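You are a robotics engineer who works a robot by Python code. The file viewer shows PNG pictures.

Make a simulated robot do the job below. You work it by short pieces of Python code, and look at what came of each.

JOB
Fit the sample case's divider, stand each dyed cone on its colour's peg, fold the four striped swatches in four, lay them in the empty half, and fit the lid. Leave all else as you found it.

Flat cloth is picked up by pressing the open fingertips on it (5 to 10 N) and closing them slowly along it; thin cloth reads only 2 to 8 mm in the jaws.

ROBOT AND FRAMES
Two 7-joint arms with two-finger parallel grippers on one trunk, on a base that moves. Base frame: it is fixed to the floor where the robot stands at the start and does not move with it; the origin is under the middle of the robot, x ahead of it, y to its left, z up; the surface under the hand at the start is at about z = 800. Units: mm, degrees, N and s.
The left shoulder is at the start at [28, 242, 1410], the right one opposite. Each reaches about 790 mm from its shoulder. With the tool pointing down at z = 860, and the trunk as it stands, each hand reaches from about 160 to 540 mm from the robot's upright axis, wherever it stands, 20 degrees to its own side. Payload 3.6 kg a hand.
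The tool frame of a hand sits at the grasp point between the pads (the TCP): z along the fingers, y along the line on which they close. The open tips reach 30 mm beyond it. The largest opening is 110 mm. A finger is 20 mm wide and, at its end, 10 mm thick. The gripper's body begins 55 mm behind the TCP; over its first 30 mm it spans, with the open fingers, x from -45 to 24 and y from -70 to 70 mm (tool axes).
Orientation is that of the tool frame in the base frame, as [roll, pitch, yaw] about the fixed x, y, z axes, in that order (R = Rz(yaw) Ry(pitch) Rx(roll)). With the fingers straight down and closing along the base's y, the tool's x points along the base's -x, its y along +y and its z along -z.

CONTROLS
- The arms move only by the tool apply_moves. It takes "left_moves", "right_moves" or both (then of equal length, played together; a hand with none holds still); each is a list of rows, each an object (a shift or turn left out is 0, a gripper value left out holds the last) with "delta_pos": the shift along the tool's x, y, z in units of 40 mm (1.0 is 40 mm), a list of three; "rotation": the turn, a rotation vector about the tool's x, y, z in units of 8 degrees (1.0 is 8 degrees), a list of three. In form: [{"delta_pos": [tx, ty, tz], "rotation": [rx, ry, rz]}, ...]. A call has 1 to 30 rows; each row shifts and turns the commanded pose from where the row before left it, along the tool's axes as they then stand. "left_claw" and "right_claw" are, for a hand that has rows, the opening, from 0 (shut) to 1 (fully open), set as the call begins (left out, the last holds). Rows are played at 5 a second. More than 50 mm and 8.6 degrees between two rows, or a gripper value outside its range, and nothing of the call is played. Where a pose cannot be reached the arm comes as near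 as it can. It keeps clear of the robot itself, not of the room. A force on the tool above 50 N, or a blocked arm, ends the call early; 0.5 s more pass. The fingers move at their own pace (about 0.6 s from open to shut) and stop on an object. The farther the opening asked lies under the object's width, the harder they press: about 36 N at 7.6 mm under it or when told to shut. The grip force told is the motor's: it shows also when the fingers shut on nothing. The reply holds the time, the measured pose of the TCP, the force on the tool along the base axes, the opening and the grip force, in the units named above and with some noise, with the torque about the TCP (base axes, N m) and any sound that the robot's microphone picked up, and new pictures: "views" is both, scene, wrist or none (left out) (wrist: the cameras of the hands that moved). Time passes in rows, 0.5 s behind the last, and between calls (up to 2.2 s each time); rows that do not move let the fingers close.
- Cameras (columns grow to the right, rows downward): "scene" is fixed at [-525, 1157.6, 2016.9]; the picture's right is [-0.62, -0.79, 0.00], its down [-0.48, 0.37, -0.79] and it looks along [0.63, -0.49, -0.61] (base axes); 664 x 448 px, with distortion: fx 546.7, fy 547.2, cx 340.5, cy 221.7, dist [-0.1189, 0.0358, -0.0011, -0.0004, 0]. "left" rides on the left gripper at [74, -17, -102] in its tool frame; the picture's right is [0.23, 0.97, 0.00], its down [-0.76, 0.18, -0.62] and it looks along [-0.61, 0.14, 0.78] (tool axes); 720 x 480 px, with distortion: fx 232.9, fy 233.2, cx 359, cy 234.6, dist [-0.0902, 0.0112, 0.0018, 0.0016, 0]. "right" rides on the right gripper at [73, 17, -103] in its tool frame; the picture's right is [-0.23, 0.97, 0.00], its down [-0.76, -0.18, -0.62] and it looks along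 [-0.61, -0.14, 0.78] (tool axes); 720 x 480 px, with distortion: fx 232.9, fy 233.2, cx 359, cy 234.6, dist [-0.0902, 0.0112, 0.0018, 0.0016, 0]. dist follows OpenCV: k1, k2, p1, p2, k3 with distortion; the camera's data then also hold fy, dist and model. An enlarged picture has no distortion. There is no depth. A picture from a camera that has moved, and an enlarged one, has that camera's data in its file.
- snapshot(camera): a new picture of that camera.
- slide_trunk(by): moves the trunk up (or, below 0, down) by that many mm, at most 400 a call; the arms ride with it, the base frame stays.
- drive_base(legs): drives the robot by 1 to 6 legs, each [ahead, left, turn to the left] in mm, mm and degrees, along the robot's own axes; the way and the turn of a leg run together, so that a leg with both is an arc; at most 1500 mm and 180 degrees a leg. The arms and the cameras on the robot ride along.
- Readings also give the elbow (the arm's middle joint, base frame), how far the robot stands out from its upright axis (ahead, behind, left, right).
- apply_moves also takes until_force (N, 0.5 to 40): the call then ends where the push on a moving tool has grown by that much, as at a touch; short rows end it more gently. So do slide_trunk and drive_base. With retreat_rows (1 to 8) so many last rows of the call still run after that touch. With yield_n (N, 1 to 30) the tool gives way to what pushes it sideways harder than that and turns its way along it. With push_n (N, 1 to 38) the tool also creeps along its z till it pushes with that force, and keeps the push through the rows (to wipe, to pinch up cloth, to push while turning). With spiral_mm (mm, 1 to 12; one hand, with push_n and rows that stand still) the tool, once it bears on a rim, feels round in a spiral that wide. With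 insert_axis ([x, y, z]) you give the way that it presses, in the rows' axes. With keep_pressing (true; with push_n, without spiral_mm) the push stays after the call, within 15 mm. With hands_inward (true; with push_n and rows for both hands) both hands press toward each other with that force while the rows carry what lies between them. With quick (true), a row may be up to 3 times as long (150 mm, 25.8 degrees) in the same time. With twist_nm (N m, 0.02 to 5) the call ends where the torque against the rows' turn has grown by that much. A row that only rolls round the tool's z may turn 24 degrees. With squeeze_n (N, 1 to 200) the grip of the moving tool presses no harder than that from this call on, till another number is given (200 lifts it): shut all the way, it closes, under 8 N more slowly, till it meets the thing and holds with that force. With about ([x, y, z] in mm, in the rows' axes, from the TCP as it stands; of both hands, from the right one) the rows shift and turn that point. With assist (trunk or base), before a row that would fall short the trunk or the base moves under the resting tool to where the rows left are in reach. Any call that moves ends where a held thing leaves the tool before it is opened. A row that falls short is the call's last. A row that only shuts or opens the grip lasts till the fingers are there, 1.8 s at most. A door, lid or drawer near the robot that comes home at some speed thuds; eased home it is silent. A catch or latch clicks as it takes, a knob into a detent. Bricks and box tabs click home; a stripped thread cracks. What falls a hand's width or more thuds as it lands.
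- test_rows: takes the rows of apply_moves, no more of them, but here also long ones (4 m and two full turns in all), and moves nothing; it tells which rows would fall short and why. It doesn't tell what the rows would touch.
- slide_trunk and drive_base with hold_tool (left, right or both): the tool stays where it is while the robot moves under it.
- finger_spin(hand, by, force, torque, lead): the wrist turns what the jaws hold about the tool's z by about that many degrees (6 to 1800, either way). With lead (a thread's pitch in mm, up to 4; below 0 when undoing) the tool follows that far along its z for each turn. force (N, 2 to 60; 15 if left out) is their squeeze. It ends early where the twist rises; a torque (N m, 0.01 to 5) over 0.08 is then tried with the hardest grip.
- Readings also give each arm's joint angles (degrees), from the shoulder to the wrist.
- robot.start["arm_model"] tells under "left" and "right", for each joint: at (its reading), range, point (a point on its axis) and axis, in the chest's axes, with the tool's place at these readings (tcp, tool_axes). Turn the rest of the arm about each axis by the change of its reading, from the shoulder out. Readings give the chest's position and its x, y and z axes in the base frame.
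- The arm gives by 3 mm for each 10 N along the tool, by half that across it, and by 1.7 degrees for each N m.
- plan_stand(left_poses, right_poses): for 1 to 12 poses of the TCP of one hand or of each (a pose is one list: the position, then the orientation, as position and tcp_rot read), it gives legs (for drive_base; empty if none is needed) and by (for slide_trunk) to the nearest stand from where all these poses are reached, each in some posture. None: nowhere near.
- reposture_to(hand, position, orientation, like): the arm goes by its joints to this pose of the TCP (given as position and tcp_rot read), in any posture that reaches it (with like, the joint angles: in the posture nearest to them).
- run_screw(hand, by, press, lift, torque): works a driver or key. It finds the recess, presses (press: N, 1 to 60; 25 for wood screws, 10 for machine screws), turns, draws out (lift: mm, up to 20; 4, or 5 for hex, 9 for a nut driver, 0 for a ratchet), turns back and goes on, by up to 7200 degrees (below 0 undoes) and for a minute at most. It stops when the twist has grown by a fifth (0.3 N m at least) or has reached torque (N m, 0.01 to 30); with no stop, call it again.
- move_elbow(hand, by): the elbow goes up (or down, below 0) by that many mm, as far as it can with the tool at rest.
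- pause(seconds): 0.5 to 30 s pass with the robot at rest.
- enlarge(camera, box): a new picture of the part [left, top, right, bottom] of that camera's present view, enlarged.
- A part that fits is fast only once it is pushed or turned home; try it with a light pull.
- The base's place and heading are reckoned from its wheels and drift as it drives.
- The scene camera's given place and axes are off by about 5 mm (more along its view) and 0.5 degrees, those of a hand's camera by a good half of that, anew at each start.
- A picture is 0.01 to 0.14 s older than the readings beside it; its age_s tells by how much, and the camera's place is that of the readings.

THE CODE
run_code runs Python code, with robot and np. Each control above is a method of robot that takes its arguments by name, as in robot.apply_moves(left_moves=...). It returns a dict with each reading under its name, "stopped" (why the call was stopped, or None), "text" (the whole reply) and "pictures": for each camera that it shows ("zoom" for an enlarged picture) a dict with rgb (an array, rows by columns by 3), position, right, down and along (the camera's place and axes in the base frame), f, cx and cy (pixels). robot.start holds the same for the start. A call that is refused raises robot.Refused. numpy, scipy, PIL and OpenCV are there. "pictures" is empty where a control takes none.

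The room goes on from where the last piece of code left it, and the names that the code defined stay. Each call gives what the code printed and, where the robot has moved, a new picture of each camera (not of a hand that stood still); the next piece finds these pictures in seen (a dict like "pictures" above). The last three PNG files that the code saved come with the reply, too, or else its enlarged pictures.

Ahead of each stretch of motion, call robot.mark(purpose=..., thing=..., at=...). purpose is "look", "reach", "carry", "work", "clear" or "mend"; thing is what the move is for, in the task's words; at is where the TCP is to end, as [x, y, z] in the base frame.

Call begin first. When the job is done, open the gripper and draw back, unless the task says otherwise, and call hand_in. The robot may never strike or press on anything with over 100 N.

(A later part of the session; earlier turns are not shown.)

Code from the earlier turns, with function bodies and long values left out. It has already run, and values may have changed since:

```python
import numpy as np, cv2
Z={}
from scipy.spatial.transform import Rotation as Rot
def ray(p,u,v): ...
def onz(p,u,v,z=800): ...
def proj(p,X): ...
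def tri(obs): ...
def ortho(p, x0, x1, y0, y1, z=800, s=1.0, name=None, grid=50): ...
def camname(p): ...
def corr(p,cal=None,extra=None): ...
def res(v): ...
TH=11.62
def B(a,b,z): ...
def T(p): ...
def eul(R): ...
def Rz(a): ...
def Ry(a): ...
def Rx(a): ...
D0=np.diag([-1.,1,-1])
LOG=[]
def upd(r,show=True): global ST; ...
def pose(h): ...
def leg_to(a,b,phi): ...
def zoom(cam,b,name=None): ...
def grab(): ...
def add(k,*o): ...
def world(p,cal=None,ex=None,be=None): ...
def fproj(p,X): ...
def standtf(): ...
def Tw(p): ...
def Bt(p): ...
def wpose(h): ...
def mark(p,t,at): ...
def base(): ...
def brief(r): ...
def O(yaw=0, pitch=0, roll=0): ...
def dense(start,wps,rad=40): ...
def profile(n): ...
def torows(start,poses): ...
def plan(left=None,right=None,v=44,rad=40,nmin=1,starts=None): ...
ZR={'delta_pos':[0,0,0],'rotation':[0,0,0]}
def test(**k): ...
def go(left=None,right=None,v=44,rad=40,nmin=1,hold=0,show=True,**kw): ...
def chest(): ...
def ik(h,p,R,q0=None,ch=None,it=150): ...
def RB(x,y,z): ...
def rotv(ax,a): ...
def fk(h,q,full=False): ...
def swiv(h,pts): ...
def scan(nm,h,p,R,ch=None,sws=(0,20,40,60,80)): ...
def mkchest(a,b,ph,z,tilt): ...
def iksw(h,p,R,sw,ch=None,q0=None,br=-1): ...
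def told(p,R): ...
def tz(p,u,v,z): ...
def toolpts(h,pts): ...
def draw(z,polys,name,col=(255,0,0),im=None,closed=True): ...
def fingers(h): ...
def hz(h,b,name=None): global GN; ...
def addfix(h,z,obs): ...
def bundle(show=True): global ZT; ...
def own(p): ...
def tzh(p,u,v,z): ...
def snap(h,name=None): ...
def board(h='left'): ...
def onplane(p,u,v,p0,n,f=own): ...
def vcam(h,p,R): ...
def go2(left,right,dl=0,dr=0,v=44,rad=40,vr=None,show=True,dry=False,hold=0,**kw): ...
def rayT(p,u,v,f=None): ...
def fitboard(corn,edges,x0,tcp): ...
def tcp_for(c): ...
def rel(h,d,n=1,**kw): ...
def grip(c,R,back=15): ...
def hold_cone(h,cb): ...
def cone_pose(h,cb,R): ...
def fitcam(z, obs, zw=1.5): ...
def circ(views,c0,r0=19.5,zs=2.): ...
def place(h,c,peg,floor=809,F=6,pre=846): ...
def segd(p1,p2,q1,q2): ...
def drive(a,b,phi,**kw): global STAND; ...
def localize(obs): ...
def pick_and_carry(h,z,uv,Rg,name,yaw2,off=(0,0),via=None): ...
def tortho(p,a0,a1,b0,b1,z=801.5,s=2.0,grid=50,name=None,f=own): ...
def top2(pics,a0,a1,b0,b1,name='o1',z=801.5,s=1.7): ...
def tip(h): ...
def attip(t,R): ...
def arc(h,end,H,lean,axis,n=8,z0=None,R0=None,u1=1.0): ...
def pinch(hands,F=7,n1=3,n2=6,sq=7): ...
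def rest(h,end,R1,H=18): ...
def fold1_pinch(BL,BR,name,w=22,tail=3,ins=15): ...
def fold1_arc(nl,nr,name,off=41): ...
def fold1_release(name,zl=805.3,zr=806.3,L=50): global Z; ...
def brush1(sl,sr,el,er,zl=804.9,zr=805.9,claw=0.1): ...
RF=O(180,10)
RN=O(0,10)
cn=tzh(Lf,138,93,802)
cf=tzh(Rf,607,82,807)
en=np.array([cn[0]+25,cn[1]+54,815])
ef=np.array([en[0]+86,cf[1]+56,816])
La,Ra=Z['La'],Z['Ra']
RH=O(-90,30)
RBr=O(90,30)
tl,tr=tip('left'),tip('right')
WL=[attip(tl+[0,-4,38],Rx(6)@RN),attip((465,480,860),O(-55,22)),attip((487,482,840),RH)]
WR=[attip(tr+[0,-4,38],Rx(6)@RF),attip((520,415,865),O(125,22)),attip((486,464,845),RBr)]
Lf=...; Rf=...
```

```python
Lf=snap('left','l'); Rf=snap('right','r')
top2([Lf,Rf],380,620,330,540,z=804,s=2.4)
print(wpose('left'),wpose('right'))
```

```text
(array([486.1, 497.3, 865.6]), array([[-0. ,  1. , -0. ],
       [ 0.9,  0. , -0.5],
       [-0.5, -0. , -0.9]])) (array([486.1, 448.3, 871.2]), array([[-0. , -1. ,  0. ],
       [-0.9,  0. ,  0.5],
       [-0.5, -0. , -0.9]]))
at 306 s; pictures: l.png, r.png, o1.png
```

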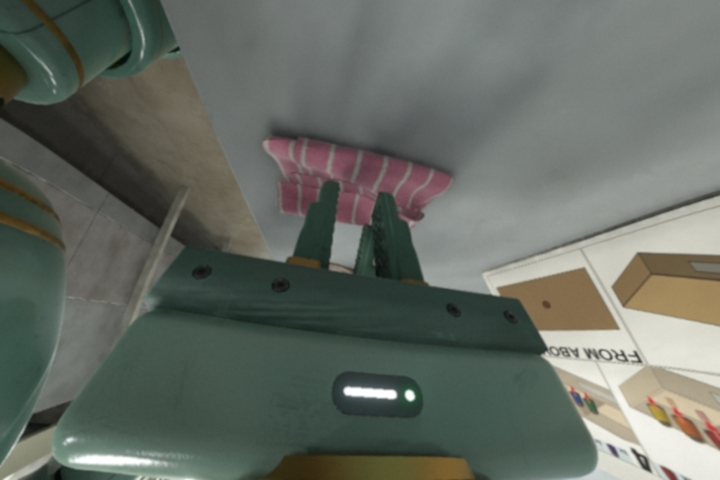

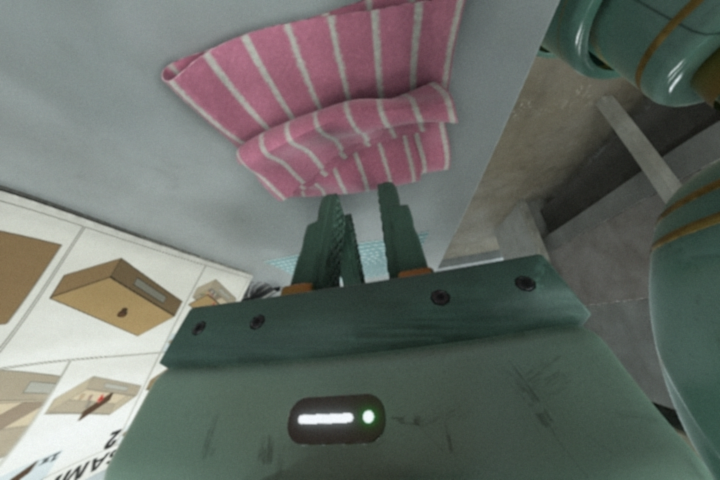

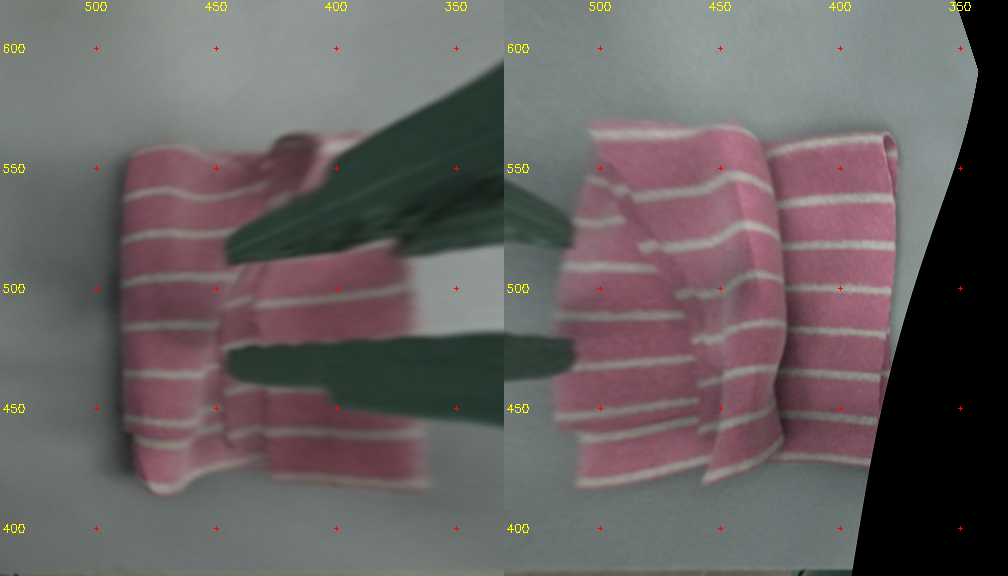

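```python
RH=O(-90,30); RBr=O(90,30)
WL=[attip((487,477,821),RH)]; WR=[attip((486,474,826),RBr)]
ok=go2(WL,WR,dry=True,v=12)
print(ok)
if ok:
    mark('work','pink swatch',WL[-1][0])
    r=go(left=WL,right=WR,v=8,left_claw=0.0,right_claw=0.56,squeeze_n=200,nmin=3)
    r=rel('left',[0,0,-14],4,until_force=3)
    print(tip('left'),tip('right'))
```

```text
2 every row is in reach
True
t 306.8 stopped: None
  left [486.8 491.6 847.6] ypr [-90.5 -29.9   0.4] F [-1.1 -2.3 -2.4] M [  4. -15.  11.] w 0.0 g 27.4 q [61, 32, -89, 107, 81, -62, 0] el [ 399.  857. 1069.]
  right [485.6 459.5 852.4] ypr [ 89.8 -29.8   0.3] F [ 0.3 -0.2  0.3] M [-1.  0. -1.] w 61.8 g 0.1 q [45, 28, -68, 106, 82, -81, -3] el [ 349.  111. 1011.]
  # left joints allow a turn about the tool's z of: [220.0, -170.0]
  # right joints allow a turn about the tool's z of: [180.0, -170.0]
t 308.4 stopped: stopped in row 4 (left hand): the force on the tool changed by as much as was asked; the commanded pose now lies on the row's line, as far along as the tool got
  left [487.1 491.4 835.3] ypr [-90.5 -29.9   0.4] F [-0.4 -0.2  1.5] M [-2.  0.  0.] w 0.0 g 27.6 q [60, 32, -89, 105, 80, -61, -1] el [ 397.  855. 1063.]
  right [485.9 459.7 851.9] ypr [ 89.8 -29.8   0.3] F [ 0.2 -0.   0.2] M [-2.  0. -1.] w 61.8 g 0.1 q [45, 28, -68, 106, 82, -81, -3] el [ 349.  111. 1011.]
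  # left joints allow a turn about the tool's z of: [220.0, -170.0]
  # stopped in row 4 (left hand): the force on the tool changed by as much as was asked; the commanded pose now lies on the row's line, as far along as the tool got
[487.2 476.5 809.3] [485.8 474.6 825.9]
at 308 s; pictures: scene, right, left
```

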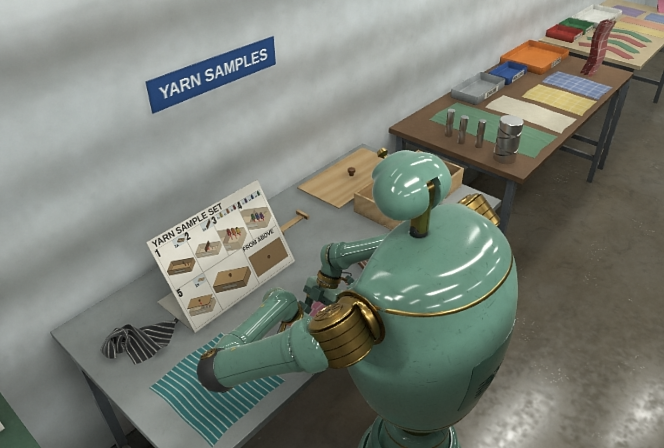

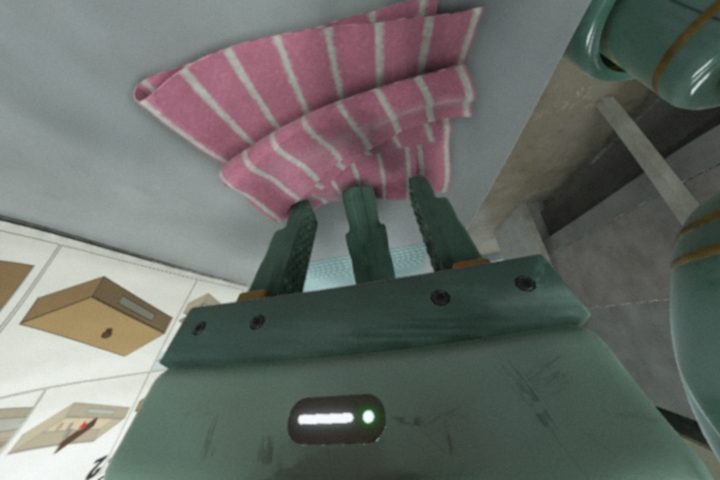

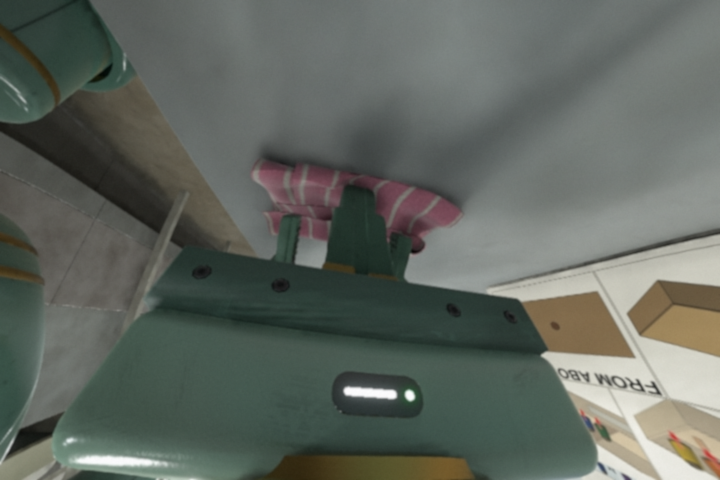

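```python
r=rel('left',[0,0,-2.2],1,show=False); print(r['text'][:0])
r=rel('right',[0,0,-17],4,until_force=2)
print(tip('left'),tip('right'))
z=hz('right',[200,40,500,240],'z0')
```

```text
t 310.4 stopped: stopped in row 4 (right hand): the force on the tool changed by as much as was asked; the commanded pose now lies on the row's line, as far along as the tool got
  left [487.3 491.4 835.3] ypr [-90.5 -29.9   0.4] F [-0.3 -0.2  2.2] M [2. 2. 0.] w 0.0 g 28.0 q [60, 32, -89, 105, 80, -61, -1] el [ 397.  855. 1063.]
  right [485.7 460.3 836.5] ypr [ 89.8 -29.9   0.2] F [-0.3  0.3  1.4] M [ 3. -5. -1.] w 61.8 g 0.0 q [44, 27, -68, 104, 80, -79, -5] el [ 344.  114. 1005.]
  # right joints allow a turn about the tool's z of: [180.0, -170.0]
  # stopped in row 4 (right hand): the force on the tool changed by as much as was asked; the commanded pose now lies on the row's line, as far along as the tool got
[487.4 476.4 809.3] [485.6 475.3 810.5]
at 310 s; pictures: scene, right, z0.png
```

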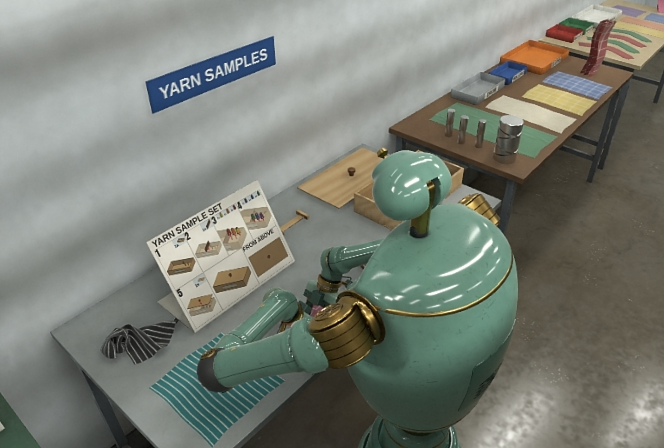

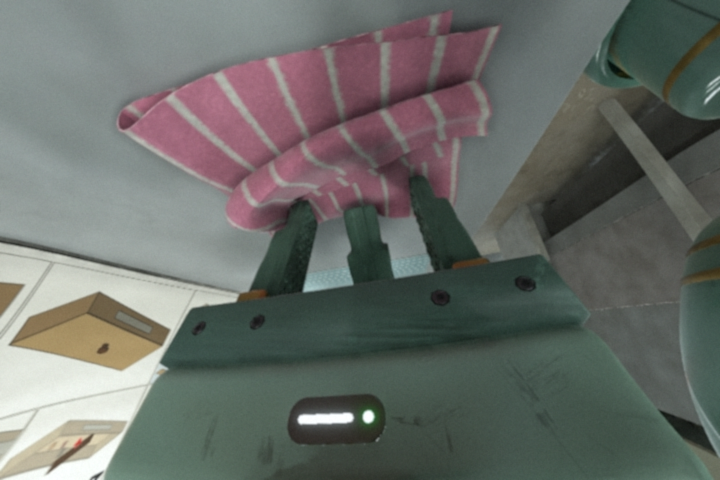

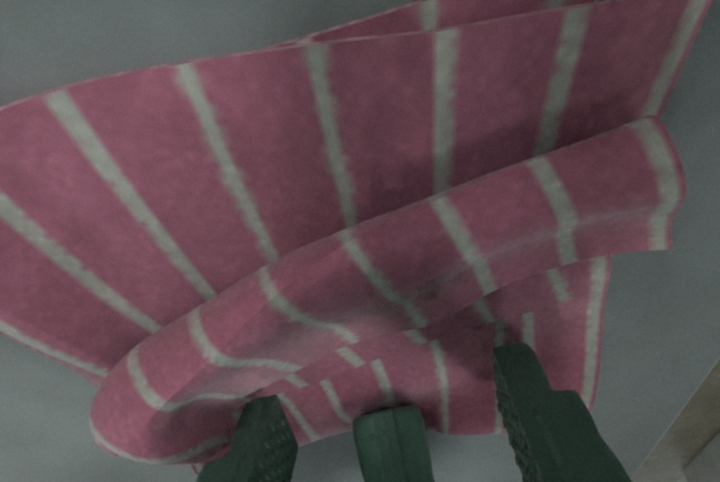

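```python
tl,tr=tip('left'),tip('right')
def rowsw(h,d,n):
    p,R=wpose(h); return [{'delta_pos':[float(x) for x in R.T@np.array(d,float)/40/n],'rotation':[0,0,0]}]*n
mark('work','pink swatch hem',wpose('right')[0]+[0,-100,0])
Rm=rowsw('right',[0,-1,1.0],1)+rowsw('right',[0,-100,0],9)
Lm=rowsw('left',[0,0,-1.2],1)+[ZR]*9
r=upd(robot.apply_moves(left_moves=Lm,right_moves=Rm))
print(tip('left'),tip('right'))
Lf=snap('left'); Rf=snap('right')
top2([Lf,Rf],380,620,320,530,z=804,s=2.4)
```

```text
t 313.0 stopped: None
  left [487.6 491.3 835.1] ypr [-90.5 -30.    0.4] F [-0.6 -0.5  3.3] M [-3. -0.  1.] w 0.0 g 28.1 q [60, 32, -89, 105, 80, -60, -1] el [ 397.  854. 1063.]
  right [485.2 358.9 837. ] ypr [ 89.8 -29.9   0.3] F [-0.1 -0.2  0.2] M [ 1. -2. -2.] w 61.8 g 0.1 q [41, 43, -64, 109, 88, -74, -18] el [ 308.   38. 1034.]
  # left joints allow a turn about the tool's z of: [170.0, -180.0]
  # right joints allow a turn about the tool's z of: [190.0, -150.0]
[487.7 476.3 809.1] [485.1 373.8 811. ]
at 313 s; pictures: scene, right, o1.png
```

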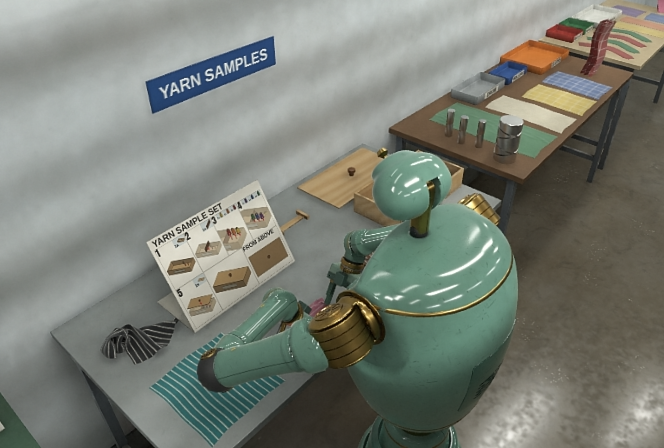

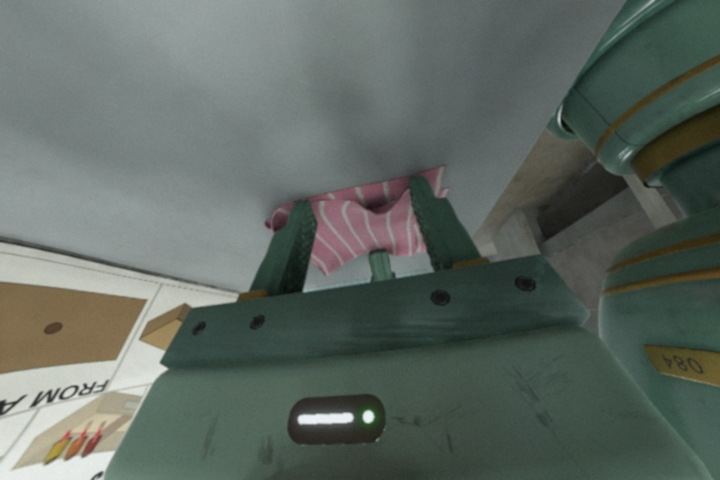

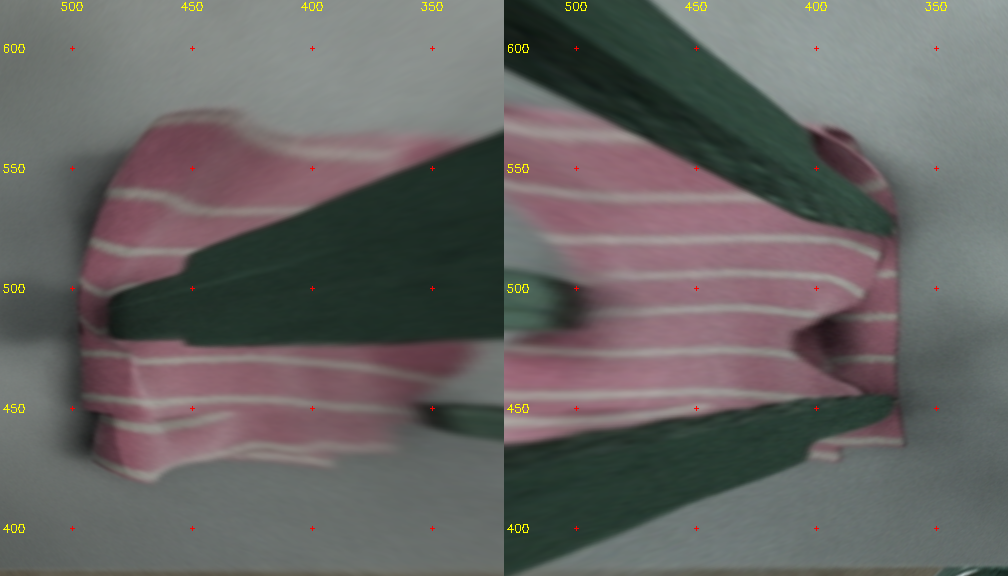

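```python
tr=tip('right')
mark('work','pink swatch hem',tr+[0,-45,70])
r=go(right=[attip(tr+[0,-22,0.5],RBr),attip(tr+[0,-30,25],RBr),attip(tr+[0,-10,65],O(90,15))],v=16,rad=8)
Lf=snap('left'); Rf=snap('right','r')
top2([Lf,Rf],380,620,320,530,z=804,s=2.4)
```

```text
t 315.5 stopped: None
  left [487.6 491.2 835.1] ypr [-90.5 -30.    0.4] F [-0.2 -0.2  3.4] M [-1.  2. -2.] w 0.0 g 27.6 q [60, 32, -89, 105, 80, -60, -1] el [ 397.  854. 1063.]
  right [485.4 355.9 904.5] ypr [ 90.  -15.2   0. ] F [-0.1  0.1 -0.2] M [ 0.  0. -1.] w 61.8 g 0.0 q [57, 41, -71, 118, 96, -98, 9] el [ 359.   46. 1076.]
  # right joints allow a turn about the tool's z of: [160.0, -180.0]
at 316 s; pictures: scene, right, r.png, o1.png
```

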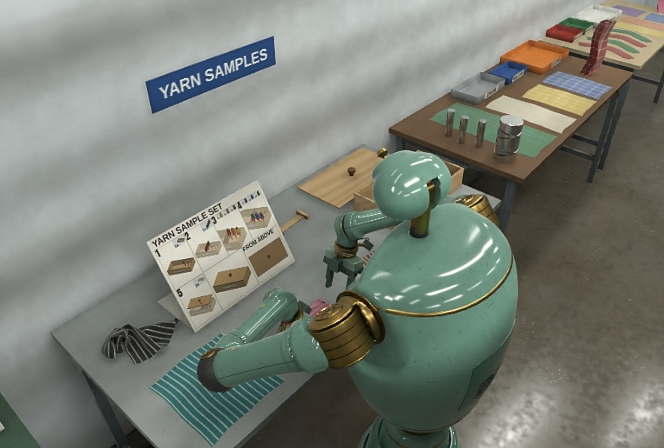

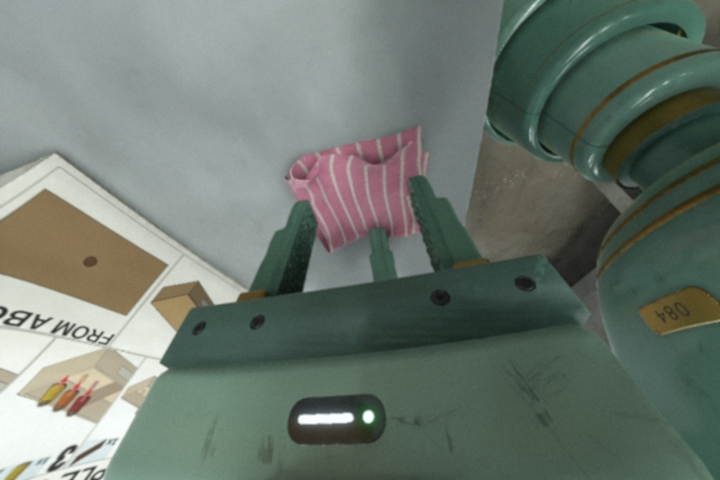

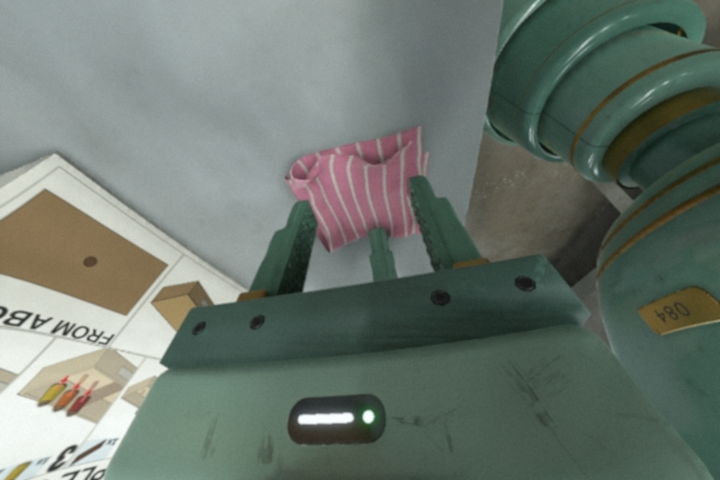

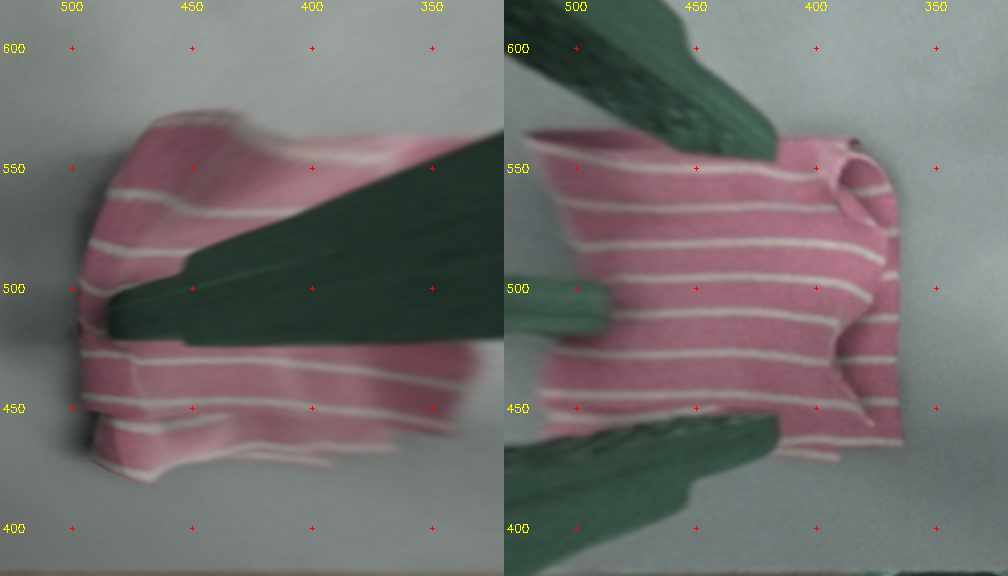

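```python
z=hz('right',[270,110,450,260],'z0'); z=hz('left',[230,130,480,270],'z1')
```

```text
at 316 s; pictures: z0.png, z1.png
```

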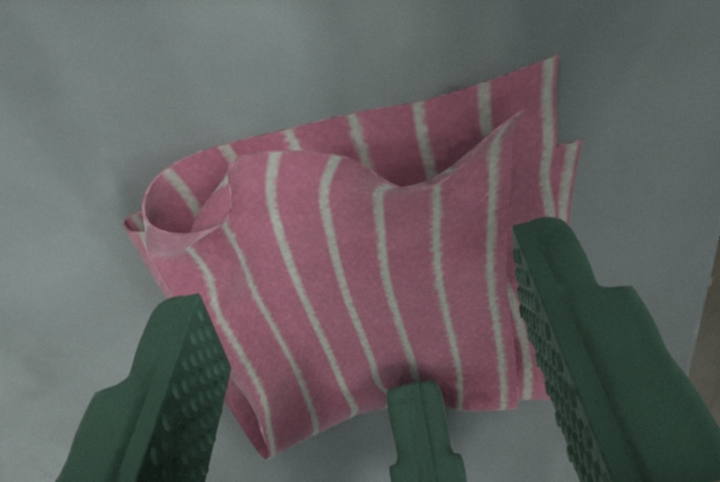

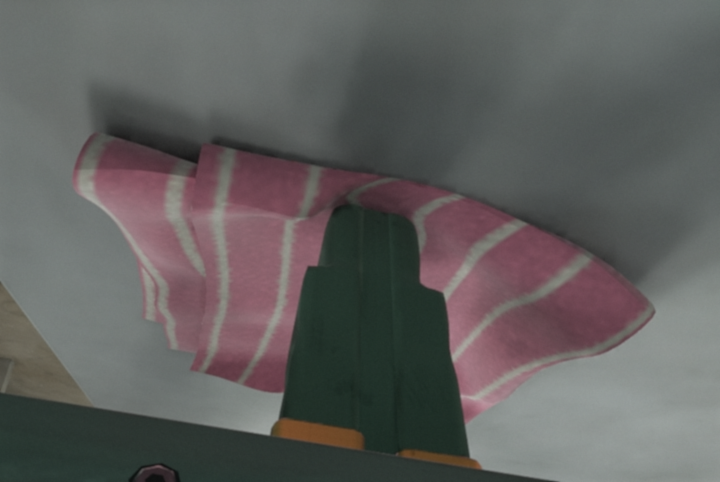

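```python
(a,b),hp=base(); tl=tip('left')
WL=[attip(tl+[0,3,30],RH),(RB(500,118,950),O(hp-90))]; WR=[(RB(500,-118,950),O(hp+90))]
if go2(WL,WR,dry=True,v=35):
    mark('clear','pink swatch',WL[-1][0])
    r=go2(WL,WR,v=35,left_claw=36/110,right_claw=36/110,show=False)
    Lf=snap('left'); Rf=snap('right')
    top2([Lf,Rf],380,620,320,530,z=804,s=2.4)
    mark('reach','teal swatch',[605,901,950])
    r=drive(105,783,0)
```

```text
7 every row is in reach
t 319.9 stopped: None
  left [603.5 904.2 948.6] ypr [-89.6   0.   -0.1] F [ 0.7 -0.8  0.4] M [17.  8.  3.] w 35.9 g 0.1 q [88, 28, -94, 90, 112, -98, 4] el [ 448. 1145. 1184.]
  right [604.8 668.9 950.7] ypr [90.2  0.3  0.1] F [-0.2  0.5  0. ] M [-4. -2.  0.] w 35.7 g 0.2 q [76, 26, -77, 90, 110, -115, 9] el [ 440.  431. 1132.]
base (array([103.8, 788. ]), np.float64(0.29))
at 320 s; pictures: scene, right, left, o1.png
```

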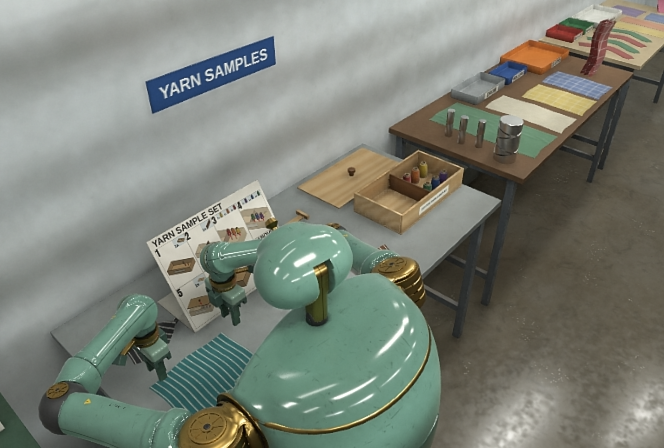

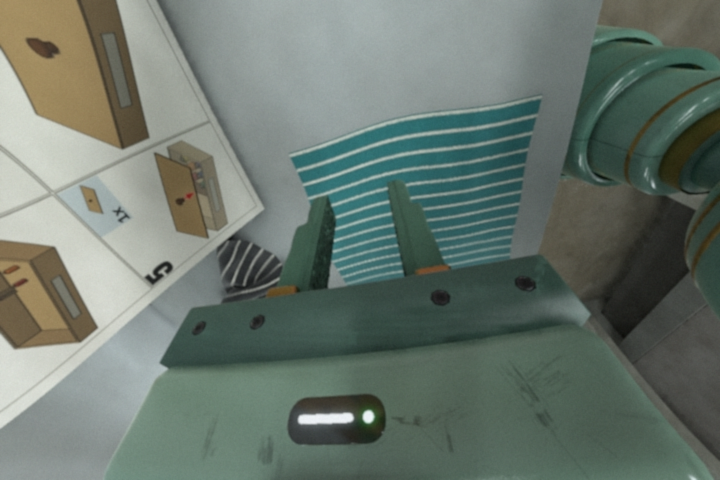

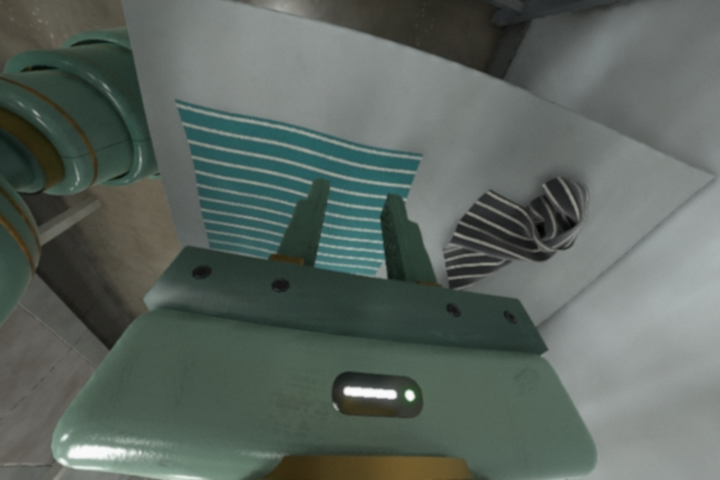

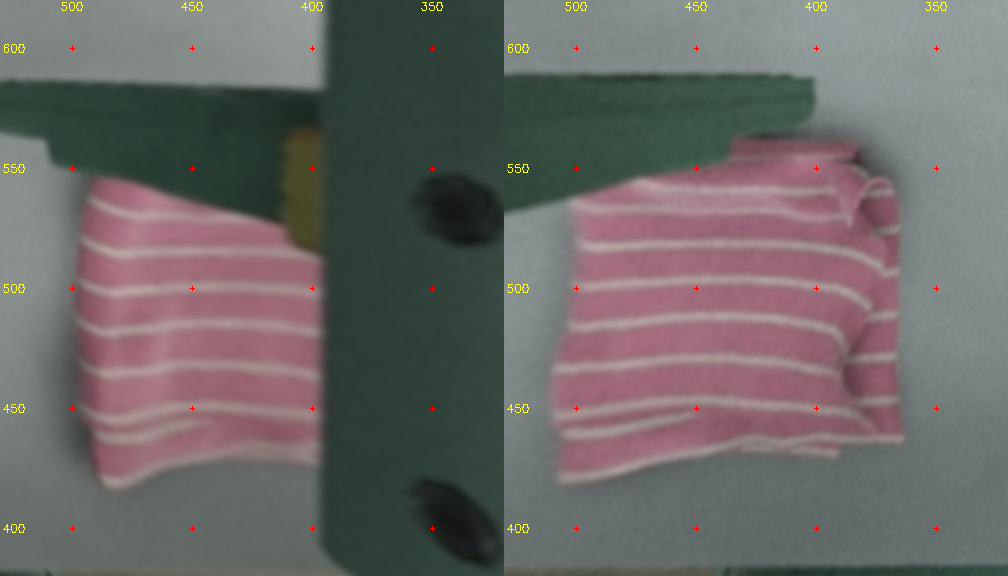

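```python
Lf=snap('left'); Rf=snap('right')
top2([Lf,Rf],380,760,610,960,z=801.5,s=1.7)
G1=hz('left',[430,160,610,300],'z0'); G2=hz('right',[200,215,310,310],'z1')
```

```text
at 320 s; pictures: o1.png, z0.png, z1.png
```

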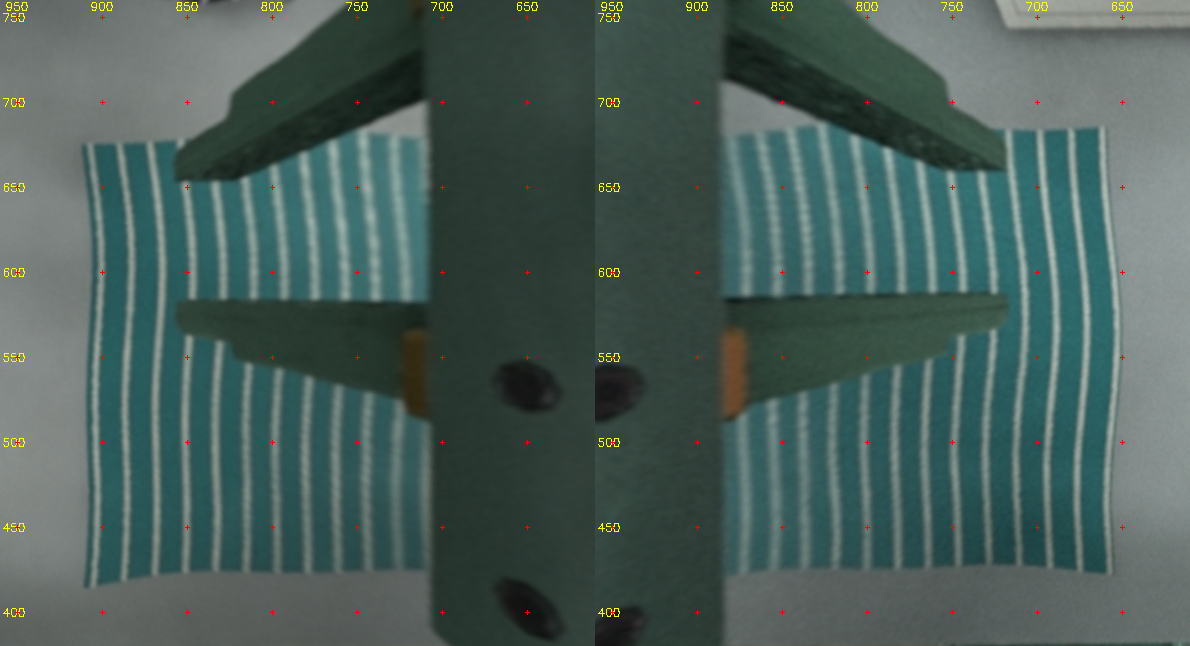

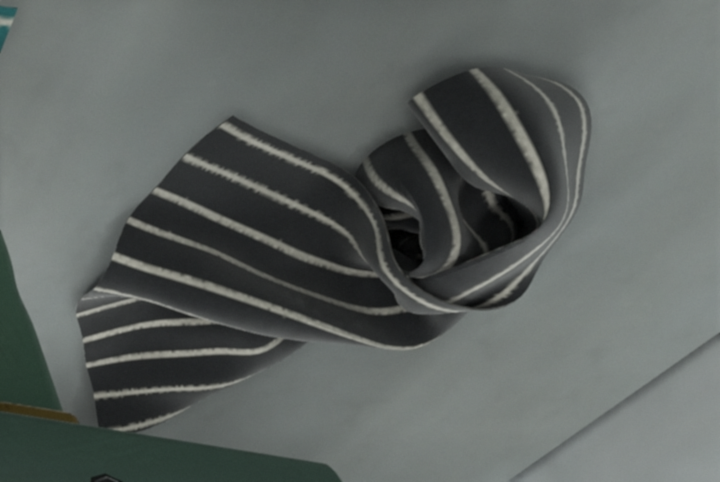

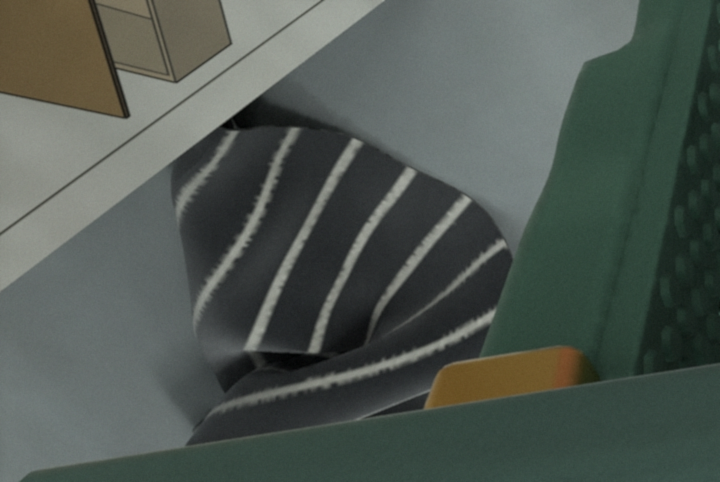

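```python
def logshow(t0,t1):
    for r in LOG:
        if 'time' in r and t0<=r['time']<=t1 and 'left_position' in r:
            s='%.1f'%r['time']
            for h in('left','right'):
                p=np.array(r[h+'_position']); R=Rot.from_euler('xyz',r[h+'_tcp_rot'],degrees=True).as_matrix()
                t=T(p+30*R[:,2]); Rt=Rz(-TH)@R
                s+=' | %s tip %s ypr %s w %.0f Fz %.1f'%(h[0],np.round(t,1),np.round(Rot.from_matrix(Rt@D0.T).as_euler('ZYX',degrees=True)),r[h+'_gripper_width'],r[h+'_ft_force'][2])
            print(s, 'STOP' if r['stopped'] else '')
logshow(235,310)
```

```text
236.1 | l tip [513.  166.4 808.9] ypr [-99. -30.   0.] w 0 Fz 3.4 | r tip [492.6  51.1 810.9] ypr [ 81. -30.  -0.] w 62 Fz 0.2 
238.2 | l tip [609.9 301.2 918.7] ypr [-90.  -0.   0.] w 33 Fz 0.4 | r tip [610.7  65.5 919.1] ypr [90.  0.  0.] w 33 Fz -0.1 
240.2 | l tip [605.6 590.7 918. ] ypr [-90.  -0.  -0.] w 33 Fz 0.5 | r tip [606.6 355.6 919.2] ypr [90.  0. -0.] w 33 Fz 0.4 
242.4 | l tip [669.2 586.3 806.6] ypr [-89.   0.   0.] w 22 Fz 0.5 | r tip [663.  363.6 806.3] ypr [91. -0.  0.] w 22 Fz 0.1 
243.2 | l tip [668.7 585.8 802.7] ypr [-89.  -0.   0.] w 22 Fz 8.3 | r tip [662.8 364.3 803.7] ypr [91. -0. -0.] w 22 Fz 6.8 
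249.6 | l tip [668.7 585.4 802.8] ypr [-89.   0.   0.] w 1 Fz 7.3 | r tip [662.6 364.7 803.8] ypr [91. -0.  0.] w 0 Fz 7.0 
250.3 | l tip [668.3 586.3 808.6] ypr [-89.   0.  -1.] w 0 Fz 0.1 | r tip [662.1 364.2 809.5] ypr [91. -0.  0.] w 0 Fz -0.3 
251.2 | l tip [660.2 585.6 809.1] ypr [-89.   0.   0.] w 36 Fz 0.4 | r tip [656.  365.2 809.7] ypr [91. -0.  0.] w 36 Fz 0.1 
252.3 | l tip [659.7 584.7 802.6] ypr [-89.   0.   0.] w 36 Fz 9.4 | r tip [656.  365.3 803.8] ypr [91.  0. -0.] w 36 Fz 7.2 
256.7 | l tip [659.9 584.7 802.6] ypr [-89.  -0.   0.] w 2 Fz 5.5 | r tip [655.6 365.5 803.8] ypr [91. -0. -0.] w 2 Fz 5.8 
260.0 | l tip [488.8 597.8 813.9] ypr [-89.   0.  30.] w 2 Fz 0.0 | r tip [480.  379.5 814.2] ypr [ 91.   0. -30.] w 2 Fz 0.0 
260.7 | l tip [489.2 597.7 814.4] ypr [-89.   0.  30.] w 27 Fz 2.5 | r tip [480.5 379.1 814.8] ypr [ 91.   0. -30.] w 27 Fz 1.2 
262.5 | l tip [488.6 598.  818.1] ypr [-89.   0.   0.] w 27 Fz 0.5 | r tip [480.1 379.1 819.6] ypr [91.  0. -0.] w 27 Fz -0.3 
263.3 | l tip [488.8 597.8 809.2] ypr [-89.   0.  -0.] w 60 Fz 0.6 | r tip [479.4 379.6 810.2] ypr [91.  0. -0.] w 60 Fz 0.0 
266.1 | l tip [439.  597.2 859.7] ypr [-89.  -0.   0.] w 60 Fz 0.3 | r tip [430.7 379.5 860.3] ypr [91.  0. -0.] w 60 Fz 0.0 
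267.7 | l tip [504.1 584.5 807. ] ypr [-89.   0.   0.] w 11 Fz 0.5 | r tip [494.5 390.8 807.7] ypr [91.  0.  0.] w 11 Fz 0.3 
269.9 | l tip [434.3 583.8 805.1] ypr [-89.   0.   0.] w 11 Fz 0.6 | r tip [425.6 389.9 806. ] ypr [91.  0.  0.] w 11 Fz 0.0 
270.9 | l tip [446.6 584.  862.4] ypr [-89.  -0.  -0.] w 11 Fz 0.5 | r tip [437.5 389.6 861.9] ypr [91. -0. -0.] w 11 Fz -0.2 
274.7 | l tip [489.  545.6 815.9] ypr [  0. -14.   0.] w 97 Fz 2.6 | r tip [524.3 505.2 821.8] ypr [-179.  -33.    0.] w 83 Fz -0.4 
276.2 | l tip [489.1 545.9 815.5] ypr [  0. -14.   0.] w 97 Fz 2.4 | r tip [524.8 506.  809.4] ypr [-179.  -33.    0.] w 83 Fz 1.9 STOP
276.7 | l tip [489.1 546.  815.6] ypr [  0. -14.   0.] w 97 Fz 2.3 | r tip [525.1 505.8 809.2] ypr [-179.  -33.   -0.] w 83 Fz 5.0 
278.2 | l tip [489.3 545.7 805.6] ypr [  0. -14.   0.] w 97 Fz 1.4 | r tip [525.3 505.6 809.1] ypr [-179.  -33.   -0.] w 83 Fz 2.4 STOP
278.6 | l tip [489.5 545.8 805.7] ypr [  0. -14.   0.] w 97 Fz 0.9 | r tip [525.2 505.5 809. ] ypr [-179.  -33.   -0.] w 83 Fz 5.1 
279.1 | l tip [487.2 545.3 806.3] ypr [  0. -14.   0.] w 97 Fz 0.0 | r tip [525.3 505.5 809. ] ypr [-179.  -33.   -0.] w 83 Fz 4.5 
280.9 | l tip [413.1 544.6 806.3] ypr [  0. -14.   0.] w 97 Fz 0.2 | r tip [525.3 505.5 809. ] ypr [-179.  -33.   -0.] w 83 Fz 4.3 
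281.9 | l tip [438.2 545.2 846.9] ypr [  0. -14.   0.] w 97 Fz 0.0 | r tip [525.2 505.5 809. ] ypr [-179.  -33.   -0.] w 83 Fz 4.5 
283.3 | l tip [484.8 567.3 813.3] ypr [  1. -14.   0.] w 13 Fz 0.3 | r tip [525.3 505.5 809. ] ypr [-179.  -33.   -0.] w 83 Fz 4.4 
284.8 | l tip [485.3 567.1 805.2] ypr [  1. -14.   0.] w 13 Fz 1.1 | r tip [525.5 505.6 809.1] ypr [-179.  -33.   -0.] w 83 Fz 2.0 STOP
285.2 | l tip [483.3 566.5 805.6] ypr [  1. -14.   0.] w 13 Fz 0.2 | r tip [525.5 505.6 809.1] ypr [-179.  -33.   -0.] w 83 Fz 1.9 
287.0 | l tip [408.7 574.3 805.6] ypr [  1. -14.   0.] w 13 Fz 0.1 | r tip [525.5 505.6 809.1] ypr [-179.  -33.   -0.] w 83 Fz 2.4 
288.0 | l tip [438.4 575.  848.2] ypr [  1. -14.   0.] w 13 Fz -0.4 | r tip [525.5 505.6 809.1] ypr [-179.  -33.   -0.] w 83 Fz 1.9 
289.8 | l tip [431.6 574.  809.5] ypr [  0. -10.  -0.] w 42 Fz 0.1 | r tip [531.6 583.9 813. ] ypr [-179.  -10.    0.] w 43 Fz 0.3 
291.1 | l tip [437.  573.7 807.8] ypr [  1. -10.   0.] w 42 Fz -0.3 | r tip [526.5 583.8 809.5] ypr [-179.  -10.    0.] w 43 Fz 0.0 
292.1 | l tip [437.5 573.6 804.5] ypr [  1. -10.  -0.] w 42 Fz 9.4 | r tip [525.4 584.1 805.6] ypr [-179.  -10.   -0.] w 43 Fz 8.9 
297.0 | l tip [438.4 573.7 804.5] ypr [  1. -10.  -0.] w 3 Fz 9.2 | r tip [524.6 584.6 805.6] ypr [-179.  -10.   -0.] w 2 Fz 5.7 
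298.4 | l tip [440.7 539.4 860.2] ypr [  0. -10.   3.] w 3 Fz -0.1 | r tip [527.7 547.6 861.3] ypr [-179.  -10.   -3.] w 2 Fz 0.2 
300.8 | l tip [449.5 427.2 815. ] ypr [ -1. -10.  12.] w 3 Fz 0.6 | r tip [536.2 430.9 815.8] ypr [-177.  -10.  -12.] w 2 Fz 1.1 
301.6 | l tip [449.8 426.9 815.6] ypr [ -1. -10.  12.] w 24 Fz 0.2 | r tip [536.  431.4 815.4] ypr [-177.  -10.  -12.] w 24 Fz 0.1 
305.7 | l tip [486.  481.5 839.6] ypr [-89. -30.  -0.] w 24 Fz -2.9 | r tip [486.5 462.6 845.3] ypr [ 91. -30.  -0.] w 24 Fz 0.0 
306.8 | l tip [487.  475.8 821.6] ypr [-90. -30.   0.] w 0 Fz -2.4 | r tip [485.6 473.5 826.4] ypr [ 91. -30.   0.] w 62 Fz 0.3 
308.4 | l tip [487.3 475.6 809.3] ypr [-90. -30.   0.] w 0 Fz 1.5 | r tip [485.9 473.7 825.9] ypr [ 91. -30.   0.] w 62 Fz 0.2 STOP
308.8 | l tip [487.4 475.4 809. ] ypr [-90. -30.   0.] w 0 Fz 6.0 | r tip [485.8 473.7 826.1] ypr [ 91. -30.   0.] w 62 Fz 0.3
at 320 s; pictures: none, as the robot has not moved
```

```python
r=fold1_pinch((676,912),(685,660),'teal swatch',w=36,tail=5,ins=16)
Lf=snap('left'); Rf=snap('right')
top2([Lf,Rf],380,720,610,960,z=801.5,s=1.7)
```

```text
t 327.0 stopped: None
  left [653.2 895.4 832.6] ypr [-90.   -0.2   0.2] F [ 0.7 -1.3  7.2] M [17. 11.  3.] w 2.3 g 8.0 q [74, 15, -92, 61, 100, -87, -17] el [ 449. 1080. 1113.]
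  right [661.2 675.6 834. ] ypr [90.2 -0.1 -0.3] F [0.2 1.3 6.9] M [ 1. -5.  0.] w 2.1 g 8.7 q [66, 13, -74, 58, 90, -98, -18] el [ 437.  501. 1080.]
  # left joints allow a turn about the tool's z of: [150.0, -190.0]
  # right joints allow a turn about the tool's z of: [190.0, -150.0]
at 327 s; pictures: scene, right, left, z0.png, z1.png, o1.png
```

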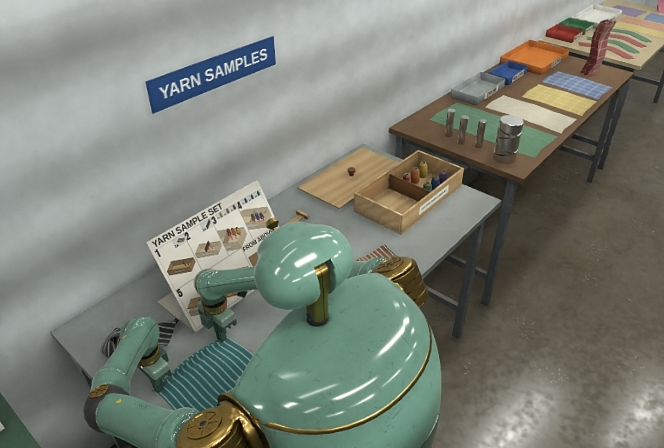

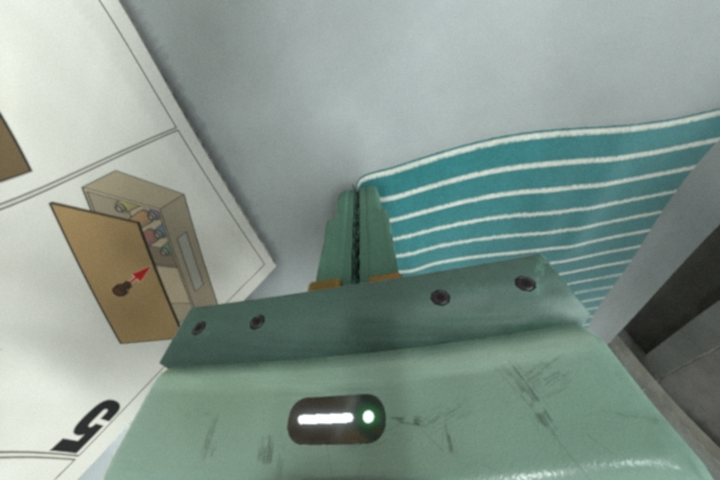

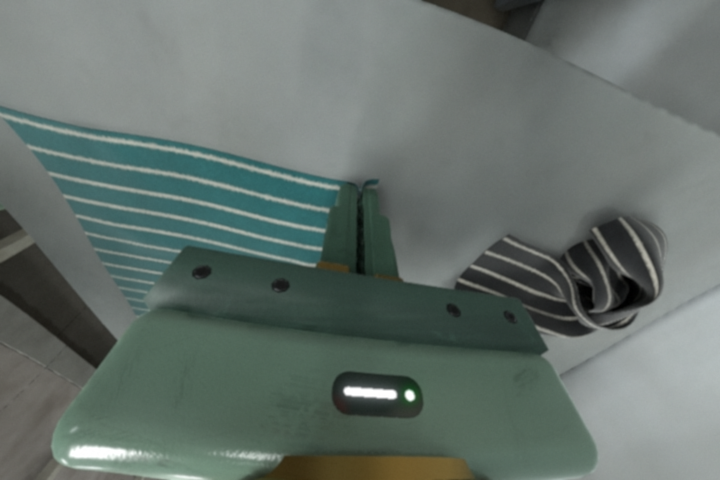

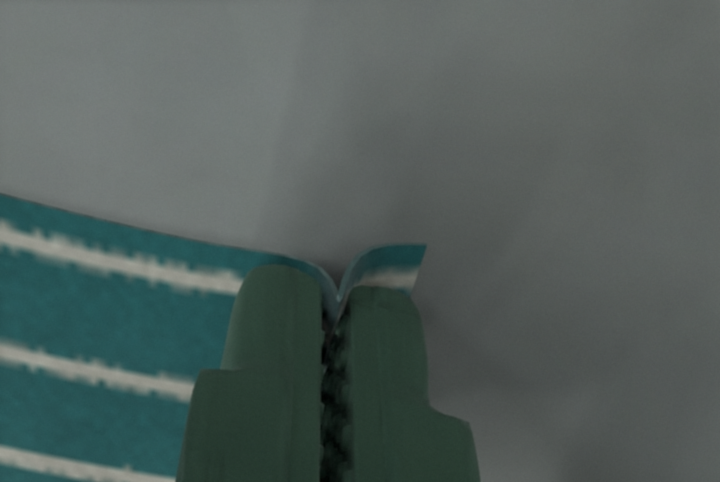

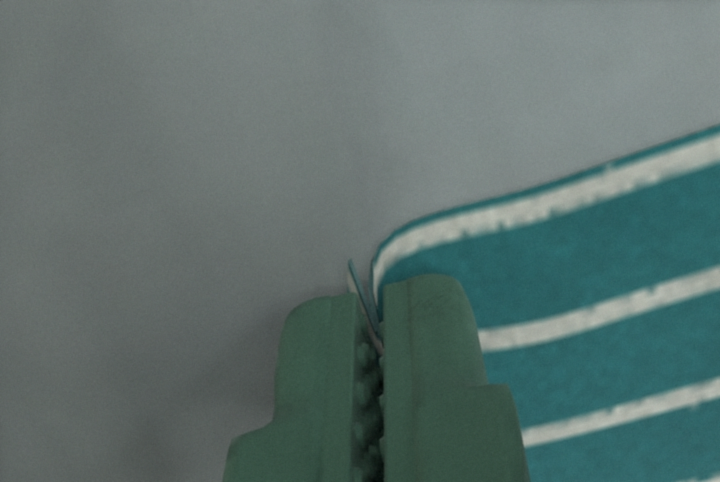

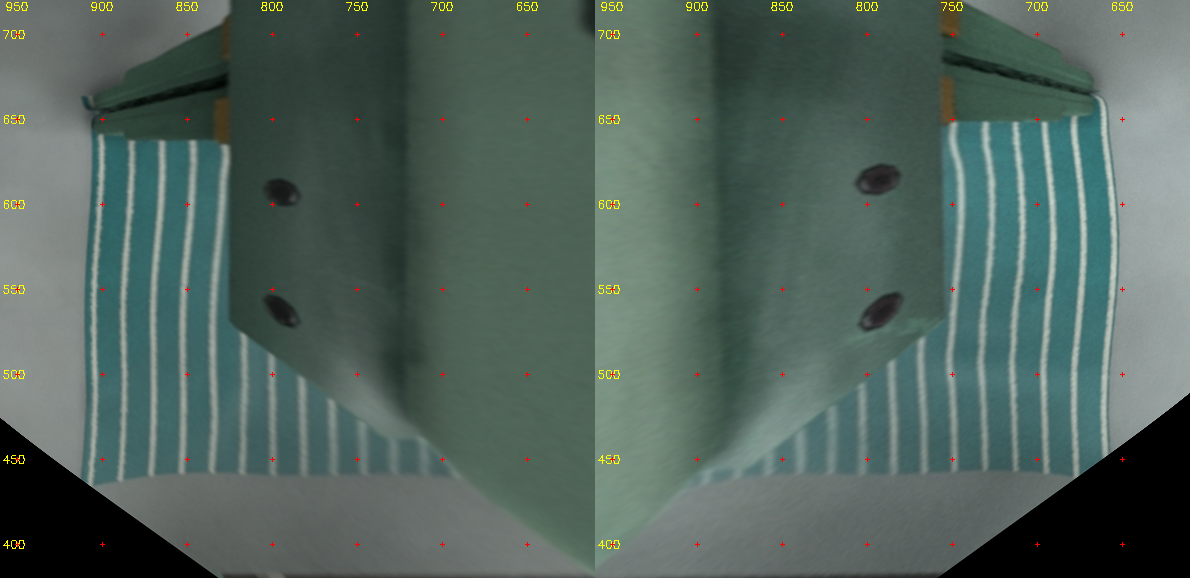

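```python
fold1_arc((434,912),(438,658),'teal swatch',off=40)
Lf=snap('left'); Rf=snap('right')
top2([Lf,Rf],380,660,610,960,z=802.5,s=1.7)
```

```text
Traceback (most recent call last):
  File "code129", line 1, in <module>
    fold1_arc((434,912),(438,658),'teal swatch',off=40)
    ~~~~~~~~~^^^^^^^^^^^^^^^^^^^^^^^^^^^^^^^^^^^^^^^^^^
  File "code107", line 6, in fold1_arc
    sep0=np.linalg.norm((tl-tr)[:2]); d=(el-er); d[2]=0; e=(np.linalg.norm(d)-sep0); d/=np.linalg.norm(d); el-=d*e/2; er+=d*e/2
                                                                                     ^^^^^^^^^^^^^^^^^^^^
numpy._core._exceptions._UFuncOutputCastingError: Cannot cast ufunc 'divide' output from dtype('float64') to dtype('int64') with casting rule 'same_kind'
at 327 s; pictures: none, as the robot has not moved
```

```python
fold1_arc((434.,912.),(438.,658.),'teal swatch',off=40.)
Lf=snap('left'); Rf=snap('right')
top2([Lf,Rf],380,660,610,960,z=802.5,s=1.7)
```

```text
[474.  894.8 826. ] [478.  675.2 827. ]
15 rows: every row is in reach
t 330.6 stopped: None
  left [459.  895.3 839.5] ypr [-90.1  -0.2  29.9] F [ 1.1 -0.3  0. ] M [12. 16.  5.] w 2.1 g 21.4 q [68, 33, -111, 125, 50, -102, 48] el [ 400. 1171. 1087.]
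  right [462.7 675.6 840.7] ypr [ 89.8   0.2 -30.1] F [-0.3 -0.1  0.4] M [ 5. -1.  0.] w 1.7 g 19.7 q [51, 35, -92, 125, 48, -109, 37] el [ 355.  389. 1034.]
  # left joints allow a turn about the tool's z of: [250.0, -210.0]
  # right joints allow a turn about the tool's z of: [210.0, -250.0]
at 331 s; pictures: scene, right, left, z0.png, z1.png, o1.png
```

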